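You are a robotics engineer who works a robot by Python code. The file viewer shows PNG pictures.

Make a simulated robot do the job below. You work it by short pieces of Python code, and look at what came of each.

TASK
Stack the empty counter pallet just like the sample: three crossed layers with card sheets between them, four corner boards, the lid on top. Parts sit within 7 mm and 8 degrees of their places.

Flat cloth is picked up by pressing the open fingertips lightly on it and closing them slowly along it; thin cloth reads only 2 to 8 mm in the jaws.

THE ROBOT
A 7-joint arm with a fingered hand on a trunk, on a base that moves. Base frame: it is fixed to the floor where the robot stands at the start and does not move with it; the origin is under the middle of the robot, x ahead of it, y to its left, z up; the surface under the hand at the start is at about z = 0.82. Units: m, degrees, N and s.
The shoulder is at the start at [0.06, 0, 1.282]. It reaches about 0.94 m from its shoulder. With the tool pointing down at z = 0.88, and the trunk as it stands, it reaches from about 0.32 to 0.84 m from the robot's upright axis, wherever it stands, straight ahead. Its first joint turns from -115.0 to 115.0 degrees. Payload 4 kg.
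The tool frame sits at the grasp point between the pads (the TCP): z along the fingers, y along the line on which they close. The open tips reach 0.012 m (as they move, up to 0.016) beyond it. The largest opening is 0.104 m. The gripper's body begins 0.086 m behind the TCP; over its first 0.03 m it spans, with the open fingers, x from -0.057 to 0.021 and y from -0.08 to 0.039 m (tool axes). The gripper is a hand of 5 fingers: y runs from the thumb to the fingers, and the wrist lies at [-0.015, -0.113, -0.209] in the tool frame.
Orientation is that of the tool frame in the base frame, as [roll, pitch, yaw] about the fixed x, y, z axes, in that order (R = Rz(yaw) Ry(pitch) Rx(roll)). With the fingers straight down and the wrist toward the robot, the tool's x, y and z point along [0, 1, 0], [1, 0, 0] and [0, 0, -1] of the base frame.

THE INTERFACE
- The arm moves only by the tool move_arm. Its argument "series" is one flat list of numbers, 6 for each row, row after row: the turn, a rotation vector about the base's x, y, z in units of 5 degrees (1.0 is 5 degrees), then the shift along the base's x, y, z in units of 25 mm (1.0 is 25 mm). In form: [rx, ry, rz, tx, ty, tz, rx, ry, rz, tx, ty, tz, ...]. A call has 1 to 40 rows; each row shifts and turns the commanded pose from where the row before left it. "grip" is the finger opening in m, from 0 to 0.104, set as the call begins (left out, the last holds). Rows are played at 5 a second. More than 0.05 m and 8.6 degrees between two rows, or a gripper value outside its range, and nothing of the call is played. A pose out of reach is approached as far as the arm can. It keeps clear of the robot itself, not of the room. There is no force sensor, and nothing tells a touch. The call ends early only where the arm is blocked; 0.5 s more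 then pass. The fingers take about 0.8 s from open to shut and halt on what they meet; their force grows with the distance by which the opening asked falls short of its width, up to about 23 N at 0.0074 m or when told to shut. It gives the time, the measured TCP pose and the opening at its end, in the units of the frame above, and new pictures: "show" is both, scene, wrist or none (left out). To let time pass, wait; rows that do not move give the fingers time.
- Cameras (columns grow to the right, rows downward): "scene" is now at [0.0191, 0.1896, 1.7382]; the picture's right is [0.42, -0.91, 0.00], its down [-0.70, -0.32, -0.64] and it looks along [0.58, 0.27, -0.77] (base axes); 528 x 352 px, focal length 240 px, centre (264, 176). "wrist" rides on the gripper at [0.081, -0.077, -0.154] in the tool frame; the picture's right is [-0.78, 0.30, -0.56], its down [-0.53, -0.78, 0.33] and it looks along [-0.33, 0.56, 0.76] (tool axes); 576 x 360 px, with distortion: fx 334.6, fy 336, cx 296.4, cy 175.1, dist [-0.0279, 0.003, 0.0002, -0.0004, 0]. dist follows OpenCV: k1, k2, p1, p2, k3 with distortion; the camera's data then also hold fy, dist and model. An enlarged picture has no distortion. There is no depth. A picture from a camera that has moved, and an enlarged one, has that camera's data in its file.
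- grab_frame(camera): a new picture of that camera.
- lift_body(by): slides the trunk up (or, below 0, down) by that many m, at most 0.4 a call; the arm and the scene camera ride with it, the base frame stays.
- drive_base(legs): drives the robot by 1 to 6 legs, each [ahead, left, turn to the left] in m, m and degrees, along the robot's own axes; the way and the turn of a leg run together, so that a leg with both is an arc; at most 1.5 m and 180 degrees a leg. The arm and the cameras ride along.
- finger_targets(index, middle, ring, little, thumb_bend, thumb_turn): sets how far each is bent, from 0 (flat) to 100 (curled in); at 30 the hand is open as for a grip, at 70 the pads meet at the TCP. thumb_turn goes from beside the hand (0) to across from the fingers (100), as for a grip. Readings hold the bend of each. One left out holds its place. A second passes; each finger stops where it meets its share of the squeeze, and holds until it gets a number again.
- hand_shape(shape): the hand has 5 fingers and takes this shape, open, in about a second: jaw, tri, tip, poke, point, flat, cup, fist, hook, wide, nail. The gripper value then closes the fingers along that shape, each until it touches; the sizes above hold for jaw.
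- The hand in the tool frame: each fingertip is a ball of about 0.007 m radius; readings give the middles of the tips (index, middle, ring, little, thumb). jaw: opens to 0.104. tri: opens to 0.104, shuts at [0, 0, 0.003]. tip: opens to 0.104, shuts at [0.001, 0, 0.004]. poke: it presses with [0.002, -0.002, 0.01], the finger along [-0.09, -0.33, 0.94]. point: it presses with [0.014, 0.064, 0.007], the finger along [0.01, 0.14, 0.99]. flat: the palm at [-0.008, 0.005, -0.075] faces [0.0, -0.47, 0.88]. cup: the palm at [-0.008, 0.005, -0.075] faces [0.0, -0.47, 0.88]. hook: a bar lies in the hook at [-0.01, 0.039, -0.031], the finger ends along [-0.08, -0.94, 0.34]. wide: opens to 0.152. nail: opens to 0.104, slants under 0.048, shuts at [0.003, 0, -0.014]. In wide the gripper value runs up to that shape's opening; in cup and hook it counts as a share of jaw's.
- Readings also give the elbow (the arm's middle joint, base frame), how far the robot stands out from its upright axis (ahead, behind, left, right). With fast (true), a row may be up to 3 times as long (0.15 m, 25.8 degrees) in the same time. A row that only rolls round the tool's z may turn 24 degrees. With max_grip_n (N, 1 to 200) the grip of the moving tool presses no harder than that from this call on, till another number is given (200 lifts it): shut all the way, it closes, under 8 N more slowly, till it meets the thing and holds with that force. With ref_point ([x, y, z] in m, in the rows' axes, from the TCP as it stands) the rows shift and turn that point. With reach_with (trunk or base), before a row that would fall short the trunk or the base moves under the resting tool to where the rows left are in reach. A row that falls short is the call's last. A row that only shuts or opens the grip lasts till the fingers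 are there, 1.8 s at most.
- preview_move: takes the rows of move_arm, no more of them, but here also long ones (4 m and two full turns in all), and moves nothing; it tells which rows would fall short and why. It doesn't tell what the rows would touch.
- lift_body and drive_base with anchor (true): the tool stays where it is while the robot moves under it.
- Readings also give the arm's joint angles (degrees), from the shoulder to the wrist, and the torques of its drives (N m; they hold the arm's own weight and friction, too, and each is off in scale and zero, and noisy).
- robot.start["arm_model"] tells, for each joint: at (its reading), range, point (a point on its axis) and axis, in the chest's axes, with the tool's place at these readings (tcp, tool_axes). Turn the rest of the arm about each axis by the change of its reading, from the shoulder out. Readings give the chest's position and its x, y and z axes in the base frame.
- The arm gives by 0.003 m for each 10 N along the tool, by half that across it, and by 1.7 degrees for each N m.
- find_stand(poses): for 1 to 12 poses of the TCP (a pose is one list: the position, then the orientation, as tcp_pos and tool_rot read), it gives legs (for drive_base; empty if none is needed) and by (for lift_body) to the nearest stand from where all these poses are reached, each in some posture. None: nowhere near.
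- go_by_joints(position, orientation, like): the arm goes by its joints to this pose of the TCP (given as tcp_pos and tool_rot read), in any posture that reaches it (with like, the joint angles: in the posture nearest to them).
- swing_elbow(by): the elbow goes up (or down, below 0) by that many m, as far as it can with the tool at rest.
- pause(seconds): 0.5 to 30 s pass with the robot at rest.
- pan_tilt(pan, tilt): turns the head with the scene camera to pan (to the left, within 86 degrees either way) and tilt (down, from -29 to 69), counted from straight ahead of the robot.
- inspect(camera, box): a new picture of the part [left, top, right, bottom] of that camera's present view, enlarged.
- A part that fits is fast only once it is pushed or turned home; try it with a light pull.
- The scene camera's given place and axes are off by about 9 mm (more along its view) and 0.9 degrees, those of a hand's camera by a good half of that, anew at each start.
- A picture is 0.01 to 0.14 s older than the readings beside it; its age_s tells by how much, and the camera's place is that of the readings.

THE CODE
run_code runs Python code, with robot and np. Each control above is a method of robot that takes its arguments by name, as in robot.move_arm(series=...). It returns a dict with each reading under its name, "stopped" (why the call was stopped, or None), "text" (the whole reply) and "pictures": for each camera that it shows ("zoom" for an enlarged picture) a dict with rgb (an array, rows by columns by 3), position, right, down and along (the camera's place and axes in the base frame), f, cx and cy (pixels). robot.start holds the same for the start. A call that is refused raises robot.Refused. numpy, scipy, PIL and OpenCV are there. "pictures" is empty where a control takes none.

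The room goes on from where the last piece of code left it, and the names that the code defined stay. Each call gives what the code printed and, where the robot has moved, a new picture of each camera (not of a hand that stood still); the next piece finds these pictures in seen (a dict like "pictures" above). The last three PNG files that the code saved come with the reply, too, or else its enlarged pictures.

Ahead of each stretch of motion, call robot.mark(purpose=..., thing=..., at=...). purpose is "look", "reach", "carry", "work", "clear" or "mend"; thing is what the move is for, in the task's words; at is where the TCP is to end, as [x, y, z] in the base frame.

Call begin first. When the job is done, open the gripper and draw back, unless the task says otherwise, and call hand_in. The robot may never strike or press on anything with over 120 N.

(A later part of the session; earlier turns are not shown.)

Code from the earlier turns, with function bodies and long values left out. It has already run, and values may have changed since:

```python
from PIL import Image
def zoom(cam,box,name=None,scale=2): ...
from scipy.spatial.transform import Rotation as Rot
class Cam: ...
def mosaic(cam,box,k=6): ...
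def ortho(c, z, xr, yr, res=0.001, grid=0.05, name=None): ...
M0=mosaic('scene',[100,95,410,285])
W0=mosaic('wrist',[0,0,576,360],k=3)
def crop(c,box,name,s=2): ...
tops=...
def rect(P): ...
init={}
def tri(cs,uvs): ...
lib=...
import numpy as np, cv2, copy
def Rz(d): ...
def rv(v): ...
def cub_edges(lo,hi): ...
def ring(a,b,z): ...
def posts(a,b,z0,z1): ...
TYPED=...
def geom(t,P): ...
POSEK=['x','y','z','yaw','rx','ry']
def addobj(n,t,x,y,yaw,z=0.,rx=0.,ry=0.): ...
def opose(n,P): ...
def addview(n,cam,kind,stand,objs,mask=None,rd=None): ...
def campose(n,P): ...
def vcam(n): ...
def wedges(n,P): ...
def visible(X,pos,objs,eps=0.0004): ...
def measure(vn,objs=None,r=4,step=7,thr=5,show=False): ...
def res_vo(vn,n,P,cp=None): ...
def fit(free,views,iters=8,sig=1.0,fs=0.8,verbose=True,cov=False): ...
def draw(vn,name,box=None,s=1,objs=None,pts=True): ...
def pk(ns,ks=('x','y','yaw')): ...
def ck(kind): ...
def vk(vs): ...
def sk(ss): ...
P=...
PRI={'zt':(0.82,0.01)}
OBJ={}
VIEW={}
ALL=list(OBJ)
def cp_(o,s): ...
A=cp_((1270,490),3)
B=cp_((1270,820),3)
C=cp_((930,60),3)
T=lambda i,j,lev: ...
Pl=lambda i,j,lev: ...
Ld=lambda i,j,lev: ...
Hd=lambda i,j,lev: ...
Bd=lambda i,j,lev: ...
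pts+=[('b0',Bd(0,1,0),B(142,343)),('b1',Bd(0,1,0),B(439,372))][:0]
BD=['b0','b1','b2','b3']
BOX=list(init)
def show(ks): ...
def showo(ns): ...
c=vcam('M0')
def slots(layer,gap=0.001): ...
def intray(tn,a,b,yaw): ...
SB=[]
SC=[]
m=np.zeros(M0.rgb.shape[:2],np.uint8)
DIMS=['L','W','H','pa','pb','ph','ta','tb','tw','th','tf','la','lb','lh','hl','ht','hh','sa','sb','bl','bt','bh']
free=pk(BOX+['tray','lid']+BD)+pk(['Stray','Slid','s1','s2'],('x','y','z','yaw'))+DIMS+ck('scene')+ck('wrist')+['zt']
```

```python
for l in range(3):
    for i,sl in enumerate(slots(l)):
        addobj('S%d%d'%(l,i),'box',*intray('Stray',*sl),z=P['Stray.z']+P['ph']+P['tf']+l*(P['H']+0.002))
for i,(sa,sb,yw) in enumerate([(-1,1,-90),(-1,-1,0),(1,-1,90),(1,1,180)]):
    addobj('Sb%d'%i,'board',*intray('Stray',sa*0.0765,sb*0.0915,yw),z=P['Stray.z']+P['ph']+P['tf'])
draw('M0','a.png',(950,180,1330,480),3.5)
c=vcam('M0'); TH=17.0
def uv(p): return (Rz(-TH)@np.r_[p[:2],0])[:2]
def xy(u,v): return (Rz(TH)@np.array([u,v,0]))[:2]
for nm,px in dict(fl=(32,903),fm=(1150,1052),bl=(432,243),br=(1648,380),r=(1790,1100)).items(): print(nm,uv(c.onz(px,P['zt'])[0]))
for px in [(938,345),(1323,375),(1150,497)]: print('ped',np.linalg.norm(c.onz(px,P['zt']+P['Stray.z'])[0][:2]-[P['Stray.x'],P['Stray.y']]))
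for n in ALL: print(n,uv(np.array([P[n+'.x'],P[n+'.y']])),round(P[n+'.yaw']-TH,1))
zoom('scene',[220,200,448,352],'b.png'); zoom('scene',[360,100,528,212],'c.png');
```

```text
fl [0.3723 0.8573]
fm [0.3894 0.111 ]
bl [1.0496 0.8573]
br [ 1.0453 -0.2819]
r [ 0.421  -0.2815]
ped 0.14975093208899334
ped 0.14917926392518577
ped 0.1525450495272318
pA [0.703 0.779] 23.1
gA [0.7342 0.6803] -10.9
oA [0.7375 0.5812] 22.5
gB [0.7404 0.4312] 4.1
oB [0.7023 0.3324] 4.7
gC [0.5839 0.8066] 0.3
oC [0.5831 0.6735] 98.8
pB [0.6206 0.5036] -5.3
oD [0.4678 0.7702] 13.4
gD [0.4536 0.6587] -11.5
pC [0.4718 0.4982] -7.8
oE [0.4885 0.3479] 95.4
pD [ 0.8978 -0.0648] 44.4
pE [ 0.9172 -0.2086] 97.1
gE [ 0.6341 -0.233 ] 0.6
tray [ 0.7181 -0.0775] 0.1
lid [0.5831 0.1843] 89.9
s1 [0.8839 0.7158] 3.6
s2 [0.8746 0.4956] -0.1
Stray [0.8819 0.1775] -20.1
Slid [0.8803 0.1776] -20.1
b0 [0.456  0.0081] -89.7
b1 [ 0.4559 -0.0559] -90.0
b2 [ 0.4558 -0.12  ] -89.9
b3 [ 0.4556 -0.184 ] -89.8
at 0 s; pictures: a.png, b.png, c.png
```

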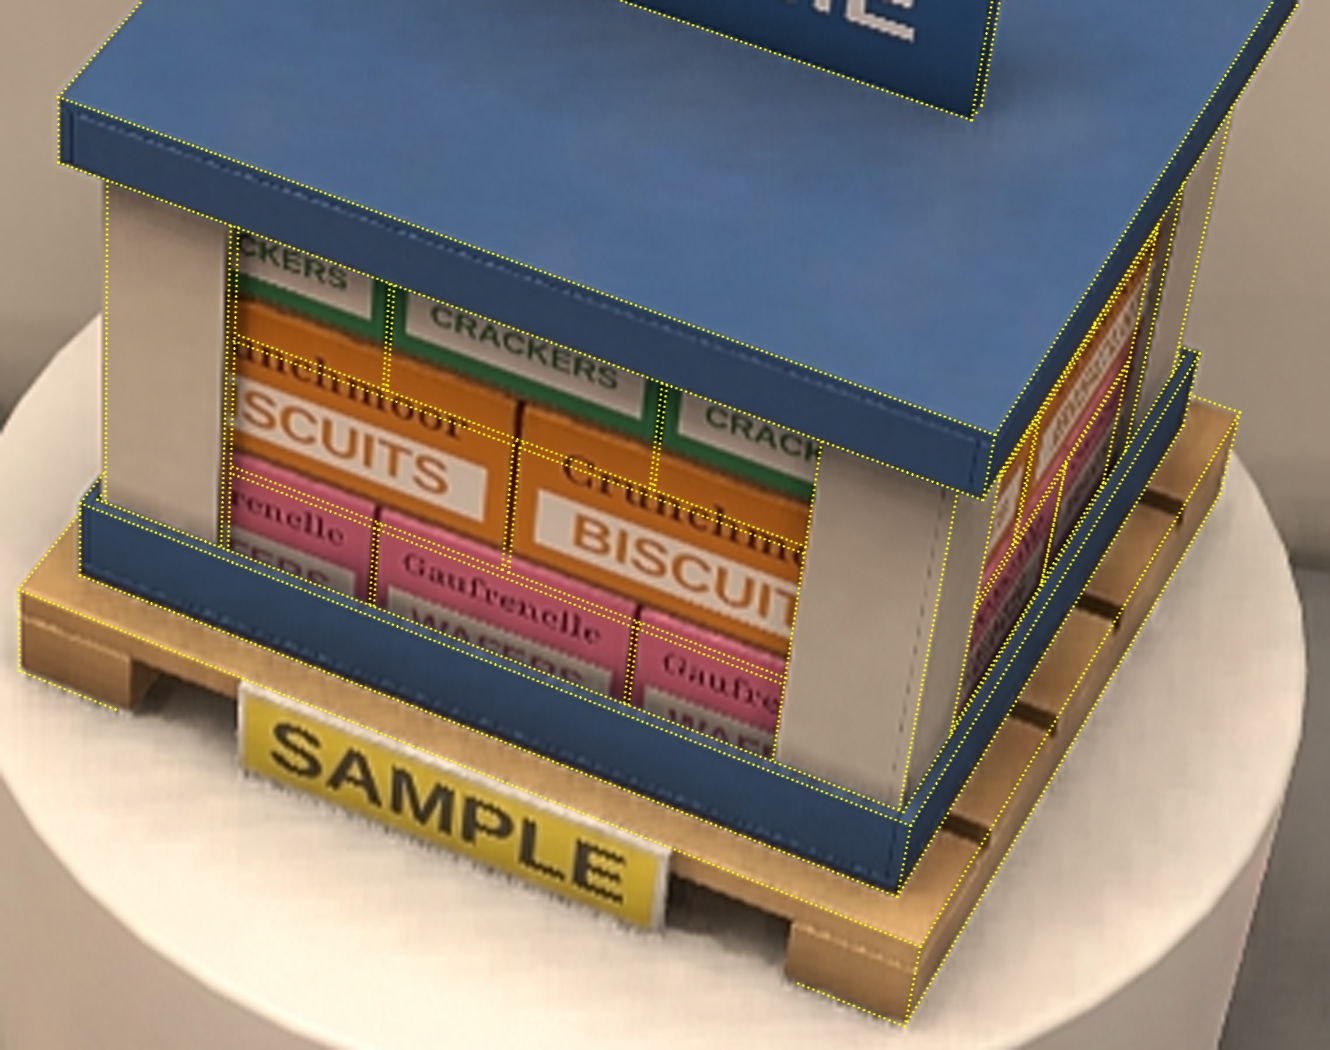

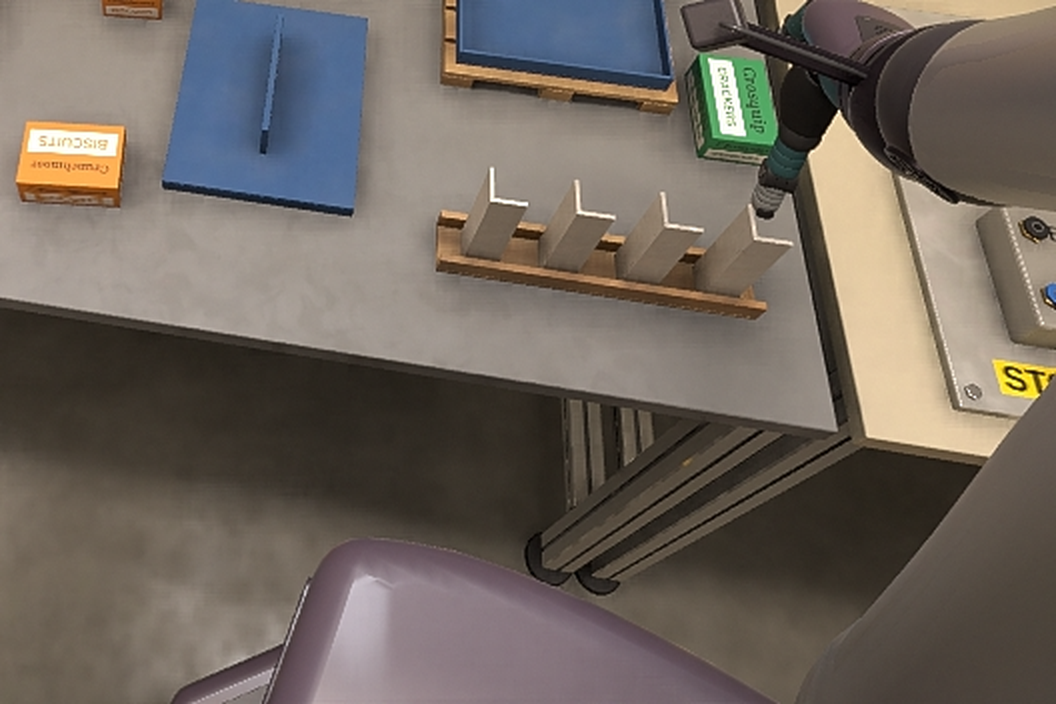

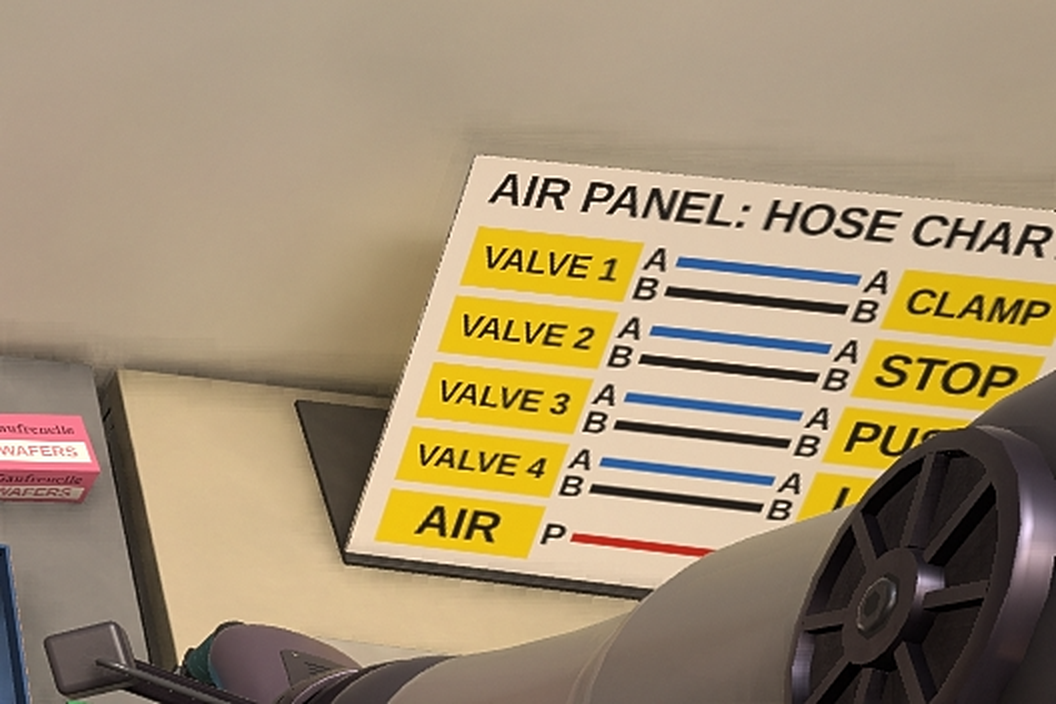

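```python
def tile(vn,names,name,s=4,pad=15,cols=3,overlay=True):
    ims=[]
    for n in names:
        U=vcam(vn).proj(wedges(n,P).reshape(-1,3)); cc=(U.min(0)+U.max(0))/2; hw=np.array([95,90])
        draw(vn,'_t.png',(*(cc-hw),*(cc+hw)),s,objs=[n] if overlay else []); ims.append(cv2.resize(np.array(Image.open('_t.png')),(int(190*s),int(180*s))))
    while len(ims)%cols: ims.append(ims[0]*0)
    Image.fromarray(np.vstack([np.hstack(ims[i:i+cols]) for i in range(0,len(ims),cols)])).save(name)
    import os; os.remove('_t.png')
tile('M0',['pE','oC','gA','pA','oA','gC'],'a.png',s=3.2)
```

```text
at 0 s; pictures: a.png
```

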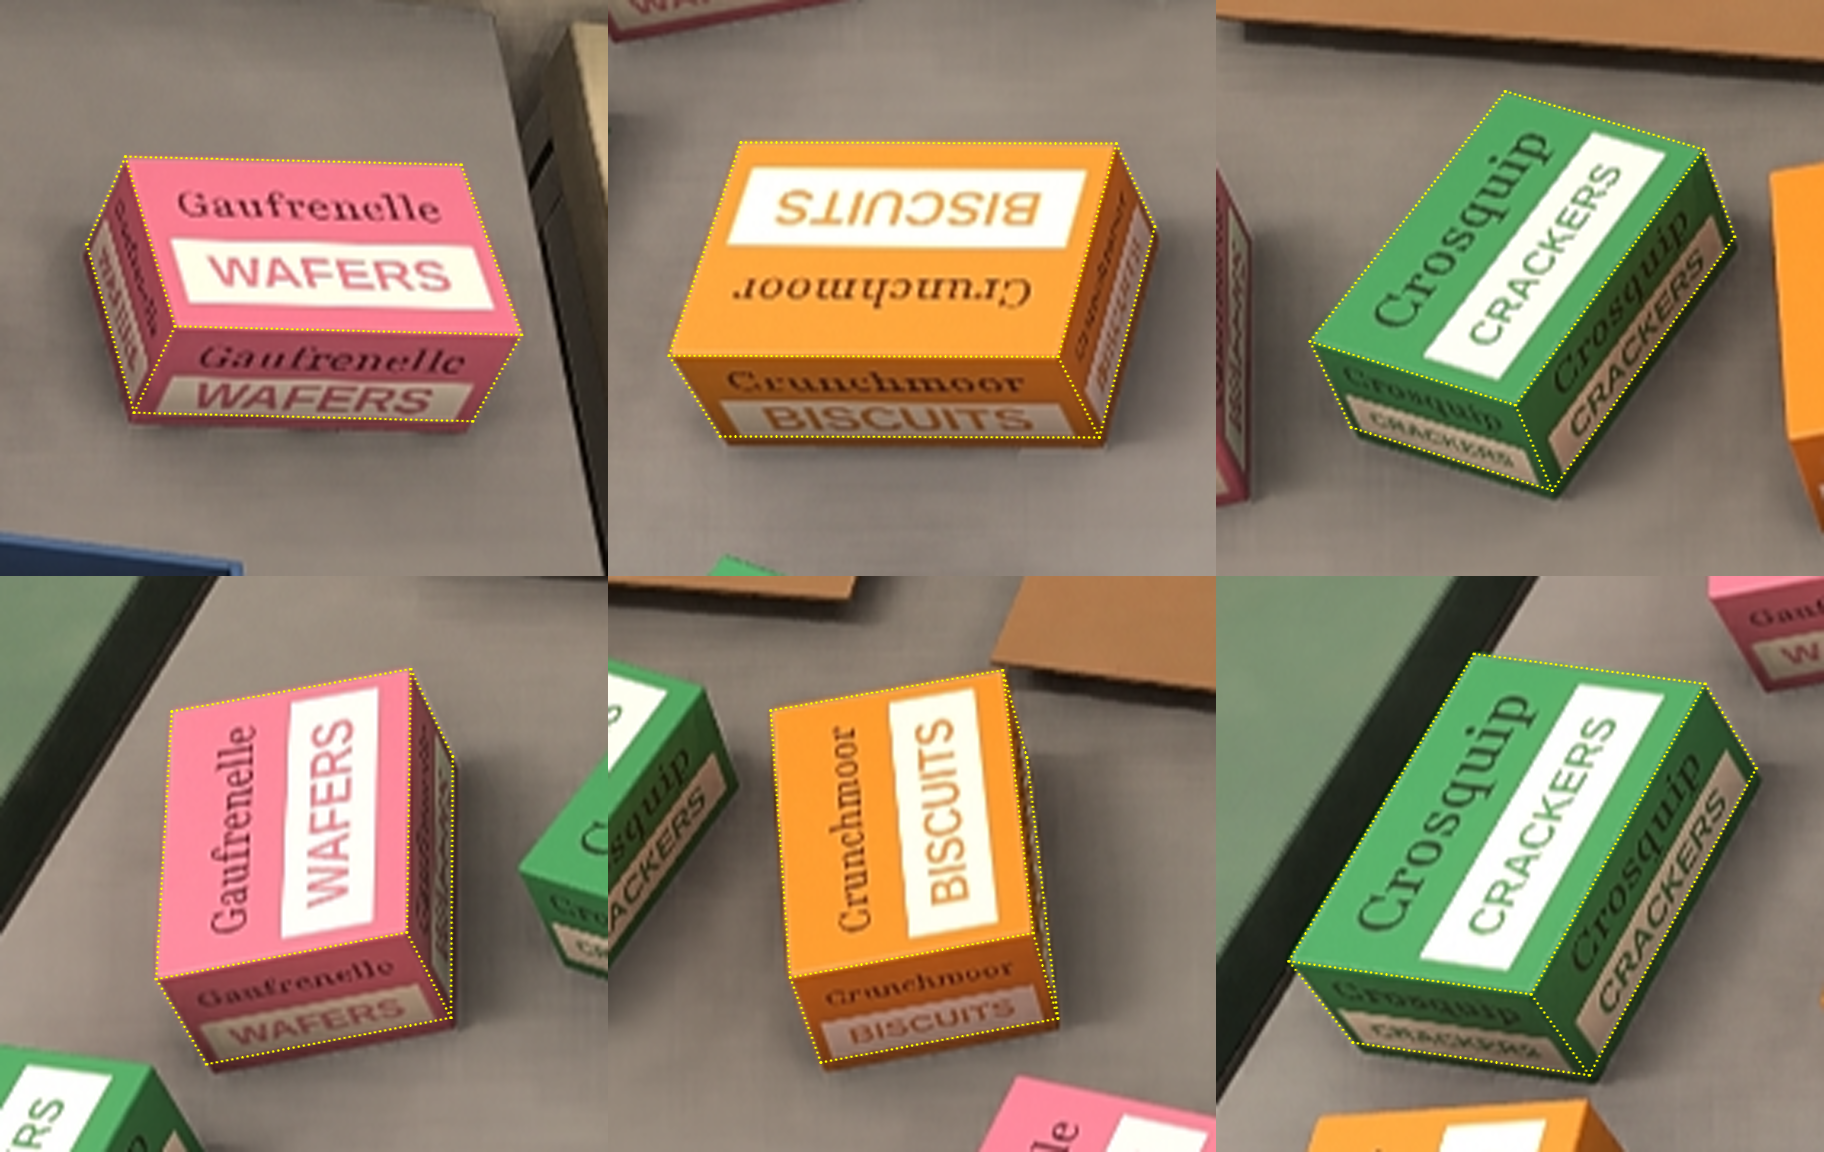

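```python
lib=lib.replace("gw=g*np.exp(-0.5*(sg/(0.75*r))**2)","gw=np.minimum(g,3*thr)*(1+0.002*g)*np.exp(-0.5*(sg/(0.6*r))**2)")
lib=lib.replace("def show(ks): print({k:round(P[k],4) for k in ks})","def show(ks): print({k:round(float(P[k]),4) for k in ks})").replace("round(P[n+'.'+k],4)","round(float(P[n+'.'+k]),4)")
exec(lib); open('lib.py','w').write(lib)
P['H']=0.0398; P['L']=0.0866; P['W']=0.0577
c=vcam('M0')
for k,v in tops.items():
    R_,t_=opose(k,P); px=c.proj(t_+[0,0,0.0346]); q=c.onz(px,P['zt']+P['H'])[0]; P[k+'.x'],P[k+'.y']=q[:2]
for r in (2,2,2,2):
    measure('M0',ALL,r=r); measure('W0',r=r+2)
    fit(free,['M0','W0'],iters=3)
show(DIMS+['zt']+ck('scene')+ck('wrist'))
tile('M0',['pE','oC','gA','pA','oA','gC'],'a.png',s=2.5)
for l in range(3):
    for i,sl in enumerate(slots(l)):
        addobj('S%d%d'%(l,i),'box',*intray('Stray',*sl),z=P['Stray.z']+P['ph']+0.003+l*(P['H']+0.002))
for i,(sa,sb,yw) in enumerate([(-1,1,-90),(-1,-1,0),(1,-1,90),(1,1,180)]):
    addobj('Sb%d'%i,'board',*intray('Stray',sa*0.0765,sb*0.0915,yw),z=P['Stray.z']+P['ph']+0.003)
draw('M0','b.png',(950,180,1330,480),3.5); showo(['Stray','Slid'])
```

```text
fit n 3914 med|r| 0.12 out>2: 0.00
fit n 3908 med|r| 0.12 out>2: 0.00
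fit n 3908 med|r| 0.12 out>2: 0.00
fit n 3907 med|r| 0.12 out>2: 0.00
{'L': 0.0866, 'W': 0.0576, 'H': 0.0389, 'pa': 0.1815, 'pb': 0.21, 'ph': 0.0252, 'ta': 0.161, 'tb': 0.1911, 'tw': 0.0028, 'th': 0.0213, 'tf': 0.0039, 'la': 0.1667, 'lb': 0.1967, 'lh': 0.0164, 'hl': 0.1197, 'ht': 0.0051, 'hh': 0.0447, 'sa': 0.1431, 'sb': 0.1726, 'bl': 0.0279, 'bt': 0.0033, 'bh': 0.1225, 'zt': 0.8121, 'scene.c0': 0.0017, 'scene.c1': 0.0067, 'scene.c2': 0.0007, 'scene.c3': 0.1138, 'scene.c4': -0.3585, 'scene.c5': -1.0101, 'wrist.c0': 0.0006, 'wrist.c1': -0.0021, 'wrist.c2': -0.0031, 'wrist.c3': -0.2033, 'wrist.c4': 0.2085, 'wrist.c5': 0.3351}
Stray [0.7925, 0.4276, 0.1286, -3.1071, 0.0, 0.0]
Slid [0.7901, 0.4271, 0.2711, -3.0993, 0.0, 0.0]
at 0 s; pictures: a.png, b.png
```

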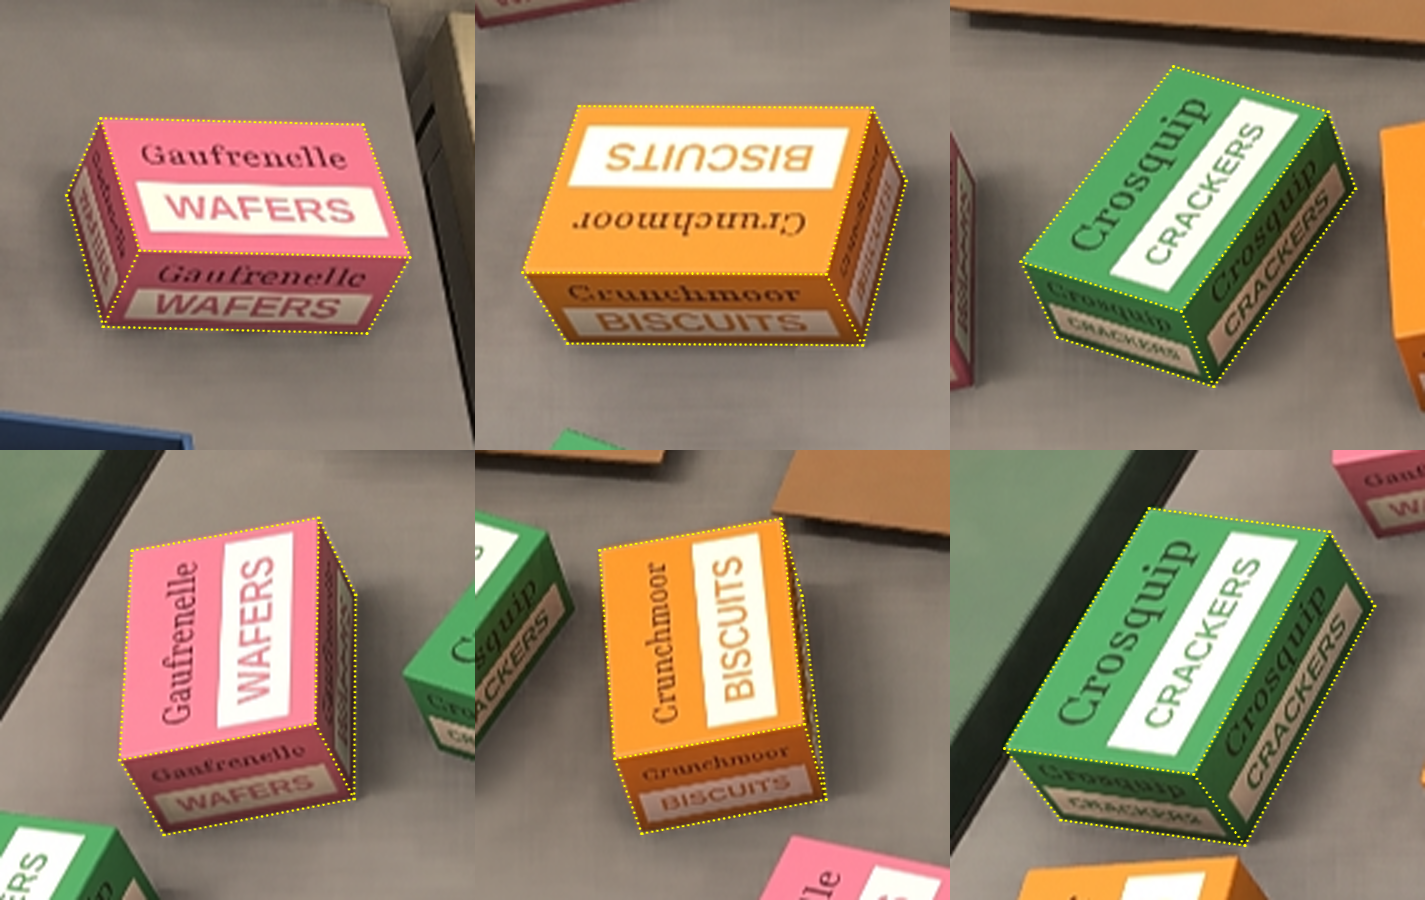

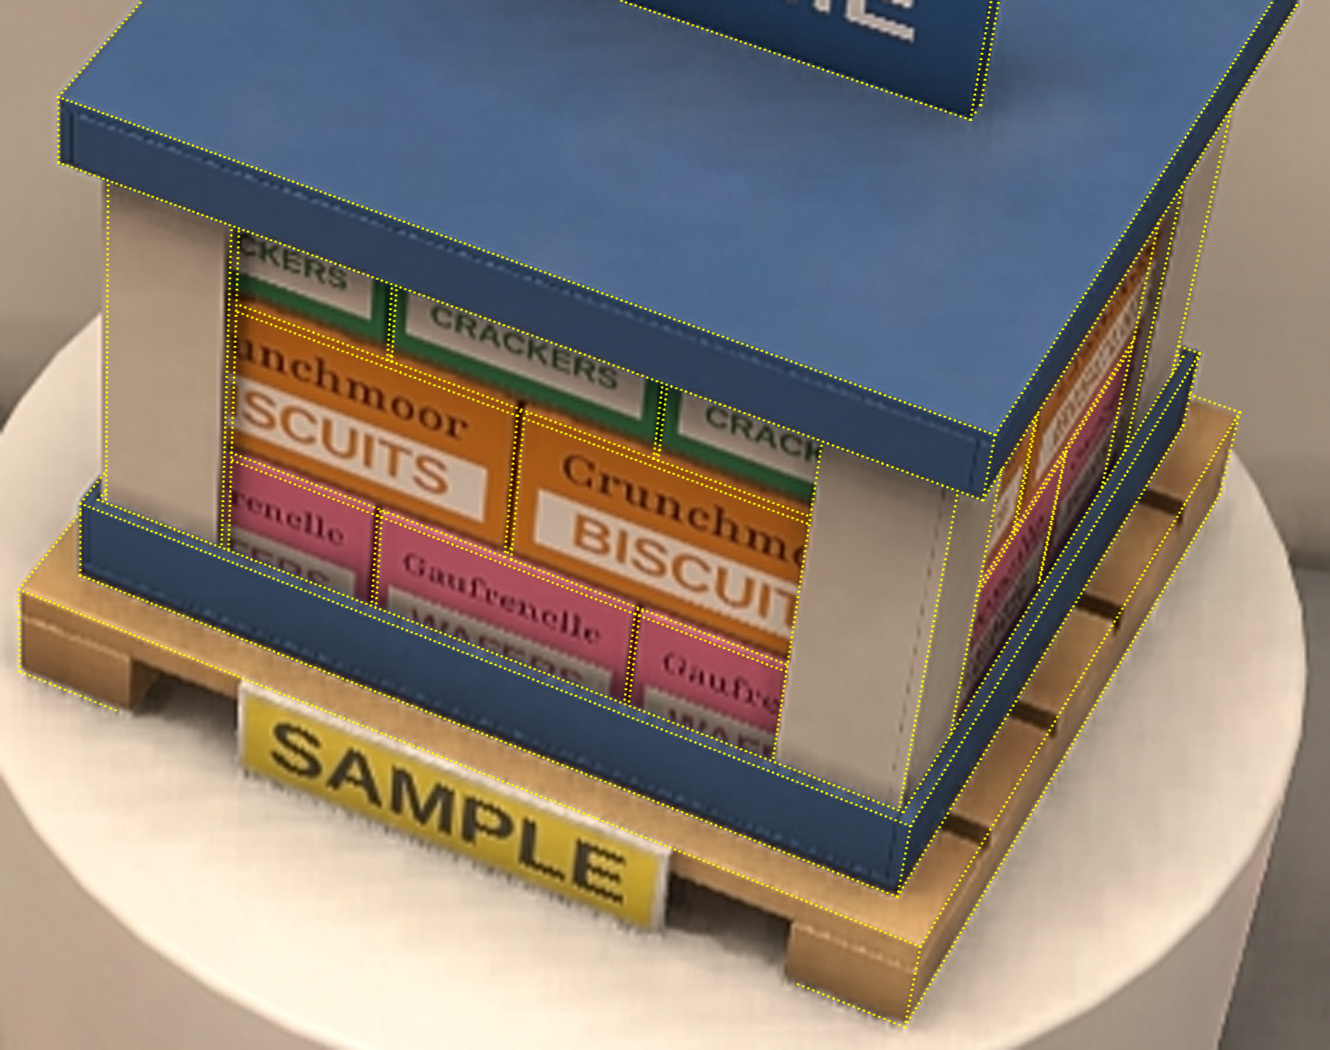

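```python
lib2=r'''
AM=robot.start['arm_model']; Q0=np.array(AM['at']); QR=np.array(AM['range']); AP=np.array(AM['point']); AX=np.array(AM['axis']); AX=AX/np.linalg.norm(AX,axis=1)[:,None]
T0p=np.array(AM['tcp']); T0R=np.array(AM['tool_axes']).T
def fk(q):
    R=np.eye(3); t=np.zeros(3); pts=[]; axs=[]
    for i in range(7):
        p=R@AP[i]+t; a=R@AX[i]; pts.append(p); axs.append(a)
        Ri=rv(a*(q[i]-Q0[i])); R=Ri@R; t=Ri@(t-p)+p
    return R@T0p+t,R@T0R,np.array(pts),np.array(axs)
def rlog(R): return Rot.from_matrix(R).as_rotvec()
def ik(p,R,q,n=60):
    q=np.array(q,float)
    for _ in range(n):
        pp,RR,pts,axs=fk(q); e=np.r_[p-pp,0.3*rlog(R@RR.T)]
        if np.linalg.norm(e)<2e-4: break
        J=np.vstack([np.cross(axs,pp-pts).T,0.3*axs.T])
        dq=J.T@np.linalg.solve(J@J.T+1e-4*np.eye(6),e); dq=np.degrees(dq); dq*=min(1,15/np.abs(dq).max())
        q=np.clip(q+dq,QR[:,0],QR[:,1])
    return q,np.linalg.norm(e)
def Rtool(psi): # fingers down, tool y heading psi (deg, base frame)
    return Rz(psi)@np.array([[0,1,0],[1,0,0],[0,0,-1.]]).T
def tochest(p,R,st): # st=(x,y,heading,chest z)
    Q=Rz(st[2]); return Q.T@(p-np.array([st[0],st[1],st[3]])),Q.T@R
def reach(p,psi,st,R=None):
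    pc,Rc=tochest(np.array(p),Rtool(psi) if R is None else R,st); q=Q0.copy()
    p0,R0,_,_=fk(q); w=rlog(Rc@R0.T)
    if R is None: w=np.array([0,0,np.radians(psi-st[2])])
    for s in np.linspace(0,1,12)[1:]: q,e=ik(p0+(pc-p0)*s,Rot.from_rotvec(w*s).as_matrix()@R0,q)
    wr=pc+Rc@np.array([-0.015,-0.113,-0.209])
    return np.round(q).astype(int),round(float(e),4),round(float(np.linalg.norm(wr-AP[1])),3)
'''
exec(lib2); open('lib2.py','w').write(lib2)
c=vcam('M0')
for px in [(553,558),(527,555),(560,585),(598,578)]: print('foot',uv(c.onz(((220+px[0]/4.632-100)*6,(200+px[1]/4.632-95)*6),0.0)[0]))
for px in [(348,560)]: print('chart',uv(c.onz(((360+px[0]/6.286-100)*6,(100+px[1]/6.286-95)*6),0.815)[0]))
def stand(u,v,z,h=TH): return (*xy(u,v),h,z)
def opos(n,dz=0.03): return np.array([P[n+'.x'],P[n+'.y'],P['zt']+P[n+'.z']+dz])
def spos(l,i): 
    x,y,_=intray('tray',*slots(l)[i]); return np.array([x,y,P['zt']+0.029+l*0.041+0.03])
st=stand(0.09,-0.13,1.16)
print('R stand',st)
print('pE',reach(opos('pE'),24,st)); print('pD',reach(opos('pD'),61,st)); print('pD up',reach(opos('pD',0.12),61,st))
for i,ps in [(2,107),(2,-73),(1,17),(0,17),(0,107)]: print(i,ps,reach(spos(0,i),ps,st))
for v in (0.22,0.28):
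  st=stand(0.09,v,1.16); print('main',v)
  for n,ps in [('pA',40),('pB',11.7),('pB',101.7),('pC',9),('pC',99),('s2',17),('s1',20.6),('gC',17),('oD',30),('oD',120),('gA',6),('oA',39.5),('oC',115.8),('oC',25.8),('oE',112),('oE',22),('oB',21.7),('gB',21),('gE',17.6),('gE',-72.4)]: print('  ',n,ps,reach(opos(n),ps,st))
  for l,i,ps in [(0,0,17),(0,4,-73),(0,3,17),(0,3,-73),(1,2,17),(1,3,-73),(1,4,-73),(1,4,17),(1,3,107),(2,2,17)]: print('  slot',l,i,ps,reach(spos(l,i),ps,st))
```

```text
foot [ 0.4096 -0.2645]
foot [ 0.4078 -0.2297]
foot [ 0.3791 -0.2722]
foot [ 0.3951 -0.3231]
chart [ 0.8614 -0.445 ]
R stand (np.float64(0.12407574965062897), np.float64(-0.0980061648501483), 17.0, 1.16)
pE (array([   0,   85,  -34,   33, -116,  -36,  136]), 0.0, 0.671)
pD (array([  -3,   87,  -23,   26, -117,  -51,  109]), 0.0, 0.683)
pD up (array([  -3,   77,  -20,   31, -124,  -54,  112]), 0.0, 0.675)
2 107 (array([   2,   64,  -17,   70, -123,  -70,   47]), 0.0, 0.573)
2 -73 (array([-35,  66, -38,  78,  -2,  51, 106]), 0.0, 0.542)
1 17 (array([-25,  53, -25, 103, -47, -15,  65]), 0.0, 0.436)
0 17 (array([-32,  53, -25, 101, -42, -10,  67]), 0.0, 0.445)
0 107 (array([  -9,   63,  -15,   73, -120,  -62,   53]), 0.0, 0.561)
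main 0.22
   pA 40 (array([-46,  86,   8,  26, -35,  37,  44]), 0.0001, 0.682)
   pB 11.7 (array([-63,  62, -34,  97, -16,   4,  73]), 0.0, 0.464)
   pB 101.7 (array([ -28,   60,  -13,   85, -103,  -44,   56]), 0.0, 0.515)
   pC 9 (array([-91,  61, -42, 117,   5,   0,  73]), 0.0, 0.364)
   pC 99 (array([-40,  51, -14, 115, -74, -40,  30]), 0.0, 0.376)
   s2 17 (array([-18,  82,  18,  33, -48,  37,  47]), 0.0, 0.672)
   s1 20.6 (array([-42, 112,  19,   2, -33,  75,  23]), 0.4402, 0.788)
   gC 17 (array([-69,  82, -24,  38, -14,  46,  77]), 0.0, 0.662)
   oD 30 (array([-87,  70, -32,  74,  -8,  23,  73]), 0.0, 0.56)
   oD 120 (array([ -56,   67,   -8,   69, -113,  -38,   78]), 0.0001, 0.578)
   gA 6 (array([-50,  83, -16,  34, -22,  46,  74]), 0.0, 0.669)
   oA 39.5 (array([-27,  68,   8,  67, -54,  14,  55]), 0.0001, 0.583)
   oC 115.8 (array([ -42,   68,  -11,   66, -114,  -46,   73]), 0.0001, 0.587)
   oC 25.8 (array([-70,  66, -27,  79, -18,  15,  71]), 0.0, 0.54)
   oE 112 (array([ -18,   51,  -18,  114, -101,  -52,   20]), 0.0, 0.379)
   oE 22 (array([-60,  56, -35, 134,  -9, -35,  50]), 0.0, 0.272)
   oB 21.7 (array([-30,  58, -24,  98, -43, -14,  64]), 0.0, 0.461)
   gB 21 (array([-31,  62, -15,  83, -45,   2,  69]), 0.0, 0.524)
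   gE 17.6 (array([ 35,  75, -34,  60, -93, -53,  80]), 0.0001, 0.606)
   gE -72.4 (array([ 25,  69, -19,  66, -30,  29,  84]), 0.0001, 0.586)
  slot 0 0 17 (array([ 12,  59, -27,  88, -83, -34,  75]), 0.0, 0.503)
  slot 0 4 -73 (array([ 14,  75, -17,  46, -25,  51,  88]), 0.0002, 0.645)
  slot 0 3 17 (array([ 13,  66, -27,  70, -97, -34,  95]), 0.0, 0.573)
  slot 0 3 -73 (array([  2,  72, -23,  56, -19,  50,  93]), 0.0001, 0.62)
  slot 1 2 17 (array([  23,   68,  -30,   58, -105,  -45,  101]), 0.0, 0.612)
  slot 1 3 -73 (array([ -4,  58, -30,  81, -19,  38,  93]), 0.0, 0.531)
  slot 1 4 -73 (array([ 10,  60, -23,  74, -25,  38,  88]), 0.0, 0.561)
  slot 1 4 17 (array([ 23,  59, -30,  77, -97, -44,  84]), 0.0, 0.546)
  slot 1 3 107 (array([  27,   74,  -19,   42, -133,  -93,   44]), 0.0001, 0.654)
  slot 2 2 17 (array([  24,   57,  -30,   72, -105,  -46,   93]), 0.0, 0.565)
main 0.28
   pA 40 (array([-42,  76,   5,  48, -40,  25,  51]), 0.0002, 0.64)
   pB 11.7 (array([-59,  60, -35, 104, -17,  -4,  70]), 0.0, 0.431)
   pB 101.7 (array([ -23,   59,  -14,   89, -104,  -48,   50]), 0.0, 0.498)
   pC 9 (array([-85,  59, -41, 126,   5, -10,  67]), 0.0, 0.32)
   pC 99 (array([-33,  50, -16, 119, -77, -45,  24]), 0.0, 0.354)
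   s2 17 (array([-11,  78,  20,  43, -53,  31,  48]), 0.0001, 0.651)
   s1 20.6 (array([-38, 108,  22,   2, -36,  65,  26]), 0.3131, 0.754)
   gC 17 (array([-71,  74, -27,  59, -14,  34,  77]), 0.0001, 0.611)
   oD 30 (array([-89,  66, -35,  87,  -7,  14,  71]), 0.0, 0.507)
   oD 120 (array([ -52,   62,   -8,   81, -106,  -38,   65]), 0.0001, 0.534)
   gA 6 (array([-49,  75, -18,  52, -24,  35,  76]), 0.0001, 0.629)
   oA 39.5 (array([-22,  64,   7,  75, -61,   7,  59]), 0.0001, 0.555)
   oC 115.8 (array([ -38,   64,  -11,   75, -111,  -47,   63]), 0.0, 0.554)
   oC 25.8 (array([-69,  63, -30,  90, -18,   6,  69]), 0.0, 0.495)
   oE 112 (array([ -11,   52,  -21,  114, -106,  -56,   17]), 0.0, 0.381)
   oE 22 (array([-47,  56, -35, 137, -16, -44,  44]), 0.0, 0.255)
   oB 21.7 (array([-23,  58, -25,  99, -48, -19,  62]), 0.0, 0.453)
   gB 21 (array([-26,  60, -16,  88, -49,  -4,  69]), 0.0, 0.506)
   gE 17.6 (array([ 43,  82, -36,  42, -97, -57,  89]), 0.0, 0.653)
   gE -72.4 (array([ 36,  73,  -9,  55, -37,  34,  80]), 0.0001, 0.623)
  slot 0 0 17 (array([ 18,  63, -29,  80, -89, -39,  79]), 0.0, 0.536)
  slot 0 4 -73 (array([ 23,  80, -10,  35, -30,  54,  82]), 0.0, 0.669)
  slot 0 3 17 (array([  19,   71,  -29,   61, -100,  -40,   98]), 0.0, 0.603)
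  slot 0 3 -73 (array([ 10,  74, -19,  50, -23,  50,  89]), 0.0001, 0.636)
  slot 1 2 17 (array([  30,   75,  -32,   44, -108,  -51,  106]), 0.0002, 0.65)
  slot 1 3 -73 (array([  6,  59, -25,  77, -23,  37,  90]), 0.0, 0.55)
  slot 1 4 -73 (array([ 21,  62, -16,  66, -30,  39,  85]), 0.0, 0.588)
  slot 1 4 17 (array([  29,   65,  -31,   66, -101,  -49,   89]), 0.0, 0.587)
  slot 1 3 107 (array([  35,   84,  -20,   20, -132, -103,   48]), 0.0001, 0.689)
  slot 2 2 17 (array([  30,   63,  -31,   60, -107,  -52,   97]), 0.0, 0.606)
at 0 s; pictures: none, as the robot has not moved
```

```python
def drive_to(u,v,h,rd):
    x0,y0,h0=rd['robot x, y, heading']; d=Rz(-h0)[:2,:2]@(xy(u,v)-[x0,y0]); th=np.radians(h-h0)
    V=np.eye(2) if abs(th)<1e-4 else np.array([[np.sin(th),-(1-np.cos(th))],[1-np.cos(th),np.sin(th)]])/th
    a=np.linalg.solve(V,d)
    return robot.drive_base(legs=[[float(a[0]),float(a[1]),float(h-h0)]])
robot.mark(purpose='reach',thing='wafers box behind the pallet',at=[0.936,0.068,0.84])
r=drive_to(0.09,-0.13,17,robot.start); print(r['text'])
r=robot.lift_body(by=-0.11); print(r['text'])
r=robot.pan_tilt(pan=-10,tilt=48)
r=robot.hand_shape(shape='tri'); print(r['text'])
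```

```text
t: 1.8
tcp_pos: [0.5789, 0.0479, 1.1164]
tool_rot: [-179.9, 0.1, 107.2]
gripper_width: 0.1037
shape: jaw
bend: [30.0, 30.0, 30.0, 30.0, 30.0, 97.0]
fingertips: [[0.0055, 0.0575, 0.0019], [-0.011, 0.0592, 0.0045], [-0.0287, 0.0583, -0.0001], [-0.0427, 0.0571, -0.0187], [0.0003, -0.0594, 0.0023]]
joint angles: [-18.1, 18.7, -22.0, 128.3, -67.4, -7.8, 69.0]
joint torques: [1.0, -13.19, -2.11, -4.55, 0.0, -0.08, -0.16]
elbow: [0.2764, -0.0171, 1.6123]
trunk travel left (down, up): [-0.862, 0.128]
robot x, y, heading: [0.1219, -0.1005, 17.2]
stands out: [0.553, 0.276, 0.276, 0.276]
chest position: [0.128, -0.098, 1.2822]
chest axes: [[0.9555, 0.2949, -0.0014], [-0.2949, 0.9555, -0.0005], [0.0011, 0.0009, 1.0]]
head pan, tilt: [24.7, 50.2]
t: 3.7
tcp_pos: [0.5808, 0.0455, 1.0069]
tool_rot: [-180.0, 0.1, 107.1]
gripper_width: 0.1037
shape: jaw
bend: [30.0, 30.0, 30.0, 30.0, 30.0, 97.0]
fingertips: [[0.0055, 0.0575, 0.0019], [-0.011, 0.0592, 0.0045], [-0.0287, 0.0583, -0.0001], [-0.0427, 0.0571, -0.0187], [0.0003, -0.0594, 0.0023]]
joint angles: [-18.1, 18.6, -21.9, 128.3, -67.3, -7.7, 69.0]
joint torques: [0.88, -12.77, -2.26, -4.73, 0.08, 0.0, -0.19]
elbow: [0.2771, -0.0169, 1.5018]
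trunk travel left (down, up): [-0.752, 0.238]
robot x, y, heading: [0.1222, -0.1007, 17.2]
stands out: [0.552, 0.276, 0.276, 0.276]
chest position: [0.1283, -0.0969, 1.1723]
chest axes: [[0.9555, 0.2951, -0.0009], [-0.2951, 0.9555, -0.0006], [0.0007, 0.0009, 1.0]]
head pan, tilt: [24.7, 50.2]
t: 6.0
tcp_pos: [0.5811, 0.0452, 1.0069]
tool_rot: [-179.9, 0.1, 107.2]
gripper_width: 0.1021
shape: tri
bend: [31.0, 30.0, 91.0, 93.0, 30.0, 97.0]
fingertips: [[0.0085, 0.0583, 0.0029], [-0.0086, 0.0595, 0.0039], [-0.0257, -0.0079, -0.0492], [-0.0373, -0.0085, -0.0557], [0.0003, -0.0594, 0.0023]]
joint angles: [-17.8, 18.6, -21.7, 128.3, -67.6, -7.6, 69.2]
joint torques: [0.64, -13.15, -2.31, -4.82, 0.11, -0.08, -0.22]
elbow: [0.2771, -0.0169, 1.5018]
trunk travel left (down, up): [-0.752, 0.238]
robot x, y, heading: [0.1221, -0.1007, 17.2]
stands out: [0.552, 0.276, 0.276, 0.276]
chest position: [0.1284, -0.0968, 1.1724]
chest axes: [[0.9555, 0.2951, -0.001], [-0.2951, 0.9555, -0.0007], [0.0008, 0.001, 1.0]]
head pan, tilt: [-9.9, 47.9]
at 6 s; pictures: scene, wrist
```

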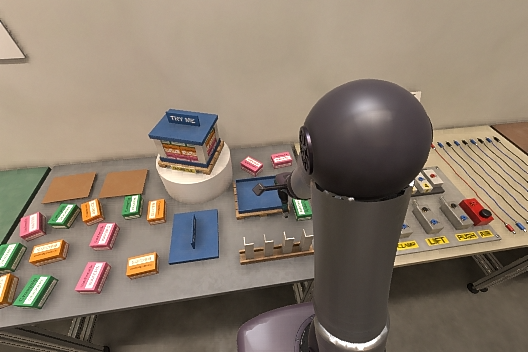

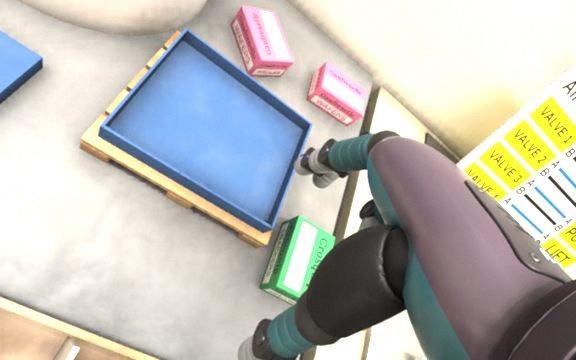

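```python
lib3=r'''
def tcp_of(rd): return np.array(rd['tcp_pos']),Rot.from_euler('xyz',rd['tool_rot'],degrees=True).as_matrix()
def hand_spheres(rd,p=None,R=None):
    if p is None: p,R=tcp_of(rd)
    S=[]; tips=np.array(rd['fingertips'])
    kn=[(0.008,0.035,-0.085),(-0.011,0.035,-0.085),(-0.029,0.033,-0.085),(-0.045,0.03,-0.09),(0.002,-0.04,-0.095)]
    for t,k in zip(tips,kn):
        k=np.array(k); mid=(t+k)/2+np.array([0,0.012*np.sign(k[1]),0]); 
        for s in np.linspace(0,1,12): S.append(np.r_[(1-s)**2*t+2*s*(1-s)*mid+s*s*k,0.010+0.009*s])
    for s in np.linspace(0,1,6): S.append(np.r_[np.array([-0.017,-0.015,-0.115])*(1-s)+np.array([-0.015,-0.113,-0.209])*s,0.042])
    S=np.array(S); S[:,:3]=S[:,:3]@R.T+p; return S
def arm_spheres(rd):
    _,_,pts,_=fk(rd['joint angles']); Q=np.array(rd['chest axes']).T; pts=pts@Q.T+np.array(rd['chest position']); S=[]
    for a,b,r0,r1 in ((pts[1],pts[3],0.075,0.075),(pts[3],pts[5],0.075,0.06)):
        for s in np.linspace(0,1,14): S.append(np.r_[a+(b-a)*s,r0+(r1-r0)*s])
    p,R=tcp_of(rd); cp=p+R@np.array([0.081,-0.077,-0.154]); S.append(np.r_[cp,0.03])
    for s in np.linspace(0,1,8): S.append(np.r_[cp*(1-s)+s*(p+R@np.array([0,-0.09,-0.18])),0.012])
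    return np.array(S)
def robomask(c,rd,kind):
    S=hand_spheres(rd)
    if kind=='scene': S=np.vstack([S,arm_spheres(rd)])
    m=np.zeros(c.rgb.shape[:2],np.uint8); sp=np.random.RandomState(0).randn(60,3); sp/=np.linalg.norm(sp,axis=1)[:,None]
    for s in S:
        X=s[:3]+sp*s[3]*1.05
        if ((X-c.pos)@c.R[2]).min()<0.01: continue
        cv2.fillConvexPoly(m,cv2.convexHull(np.clip(c.proj(X),-9000,9000).astype(np.int32)),1)
    return m>0
def coarse(vn,objs,rad=24,ds=2):
    v=VIEW[vn]; c=vcam(vn); Us=[];Ns=[];own=[]
    for n in objs:
        for i,(a,b) in enumerate(wedges(n,P)):
            if min((a-c.pos)@c.R[2],(b-c.pos)@c.R[2])<0.03: continue
            ua,ub=c.proj([a,b]); ln=np.linalg.norm(ub-ua)
            if ln<15: continue
            X=a+(b-a)*np.linspace(0.08,0.92,int(min(12,max(2,ln/15))))[:,None]; X=X[visible(X,c.pos,v['objs'])]
            if len(X)==0: continue
            for u in c.proj(X):
                if rad+3<u[0]<c.rgb.shape[1]-rad-3 and rad+3<u[1]<c.rgb.shape[0]-rad-3 and not (v['mask'] is not None and v['mask'][int(u[1]),int(u[0])]):
                    Us.append(u); Ns.append([-(ub-ua)[1]/ln,(ub-ua)[0]/ln]); own.append((n,i))
    if len(Us)<6: return None
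    Us=np.array(Us);Ns=np.array(Ns)
    if v.get('gx') is None:
        g=cv2.GaussianBlur(c.rgb.astype(np.float32),(0,0),1.5); v['gx']=cv2.Sobel(g,-1,1,0)/8; v['gy']=cv2.Sobel(g,-1,0,1)/8
    sh=np.arange(-rad,rad+1); sc=np.zeros((len(sh),len(sh)))
    for u,n_ in zip(Us.astype(int),Ns):
        sl=(slice(u[1]-rad,u[1]+rad+1),slice(u[0]-rad,u[0]+rad+1)); gx,gy=v['gx'][sl],v['gy'][sl]
        gn=np.linalg.norm(gx*n_[0]+gy*n_[1],axis=2); gt=np.linalg.norm(-gx*n_[1]+gy*n_[0],axis=2)
        sc+=np.tanh(np.maximum(gn-1.5*gt,0)/8)
    j=np.unravel_index(sc.argmax(),sc.shape); d=np.array([sh[j[1]],sh[j[0]]])
    for n in objs:
        ii=[k for k,o in enumerate(own) if o[0]==n]; v['obs'].pop(n,None)
        if ii: v['obs'][n]=(np.array([own[k][1] for k in ii]),Us[ii]+d)
    return d,round(sc.max()/len(Us),2)
NV=[0]
def snap(kind,rd,objs,stand,box=None,k=None):
    NV[0]+=1; vn=kind[0].upper()+str(NV[0])
    c=mosaic(kind,box or [0,0,420,360],k or (6 if kind=='scene' else 3))
    addview(vn,c,kind,stand,objs,robomask(c,rd,kind),rd); return vn
def freemem(keep=4):
    for vn in list(VIEW)[:-keep]: VIEW[vn]['gx']=VIEW[vn]['gy']=VIEW[vn]['sm']=None
def inview(vn,objs):
    c=vcam(vn); out=[]
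    for n in objs:
        X=wedges(n,P).reshape(-1,3)
        if ((X-c.pos)@c.R[2]).min()<0.02: continue
        U=c.proj(X)
        if ((U>0)&(U<np.array(c.rgb.shape[1::-1]))).all(1).any(): out.append(n)
    return out
'''
exec(lib3); open('lib3.py','w').write(lib3)
rd=r
VIEW['M0']['pts']=[]; VIEW['W0']['pts']=[]
import time; t0=time.time()
S1=snap('scene',rd,ALL+SB+SC,'B',[0,100,330,320]); W1=snap('wrist',rd,['tray','pD','pE','gE','lid'],'B'); print(time.time()-t0)
for vn,ob in ((S1,ALL),(W1,None)):
    ob=ob or VIEW[vn]['objs']
    print(coarse(vn,ob)); fit(vk([vn]),[vn],iters=3,fs=5)
    for r_ in (8,5,3,2):
        measure(vn,ob,r=r_+(2 if vn[0]=='W' else 0)); fit(vk([vn]),[vn],iters=3,fs=r_/3)
    show(vk([vn]))
draw(S1,'a.png'); draw(W1,'b.png')
```

```text
18.55915331840515
(array([-1,  2]), np.float64(0.85))
fit n 1293 med|r| 0.08 out>2: 0.00
fit n 2779 med|r| 0.22 out>2: 0.07
fit n 2749 med|r| 0.20 out>2: 0.05
fit n 2728 med|r| 0.19 out>2: 0.03
fit n 2637 med|r| 0.18 out>2: 0.00
{'S1.v0': 0.0001, 'S1.v1': -0.0004, 'S1.v2': 0.0007, 'S1.v3': 0.0383, 'S1.v4': 0.0186, 'S1.v5': 0.0006}
(array([4, 2]), np.float64(0.8))
fit n 360 med|r| 0.16 out>2: 0.00
fit n 778 med|r| 0.27 out>2: 0.05
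fit n 775 med|r| 0.27 out>2: 0.04
fit n 775 med|r| 0.24 out>2: 0.03
fit n 770 med|r| 0.24 out>2: 0.03
{'W2.v0': -0.0006, 'W2.v1': -0.0006, 'W2.v2': -0.001, 'W2.v3': -0.0004, 'W2.v4': -0.1103, 'W2.v5': -0.0583}
at 6 s; pictures: a.png, b.png
```

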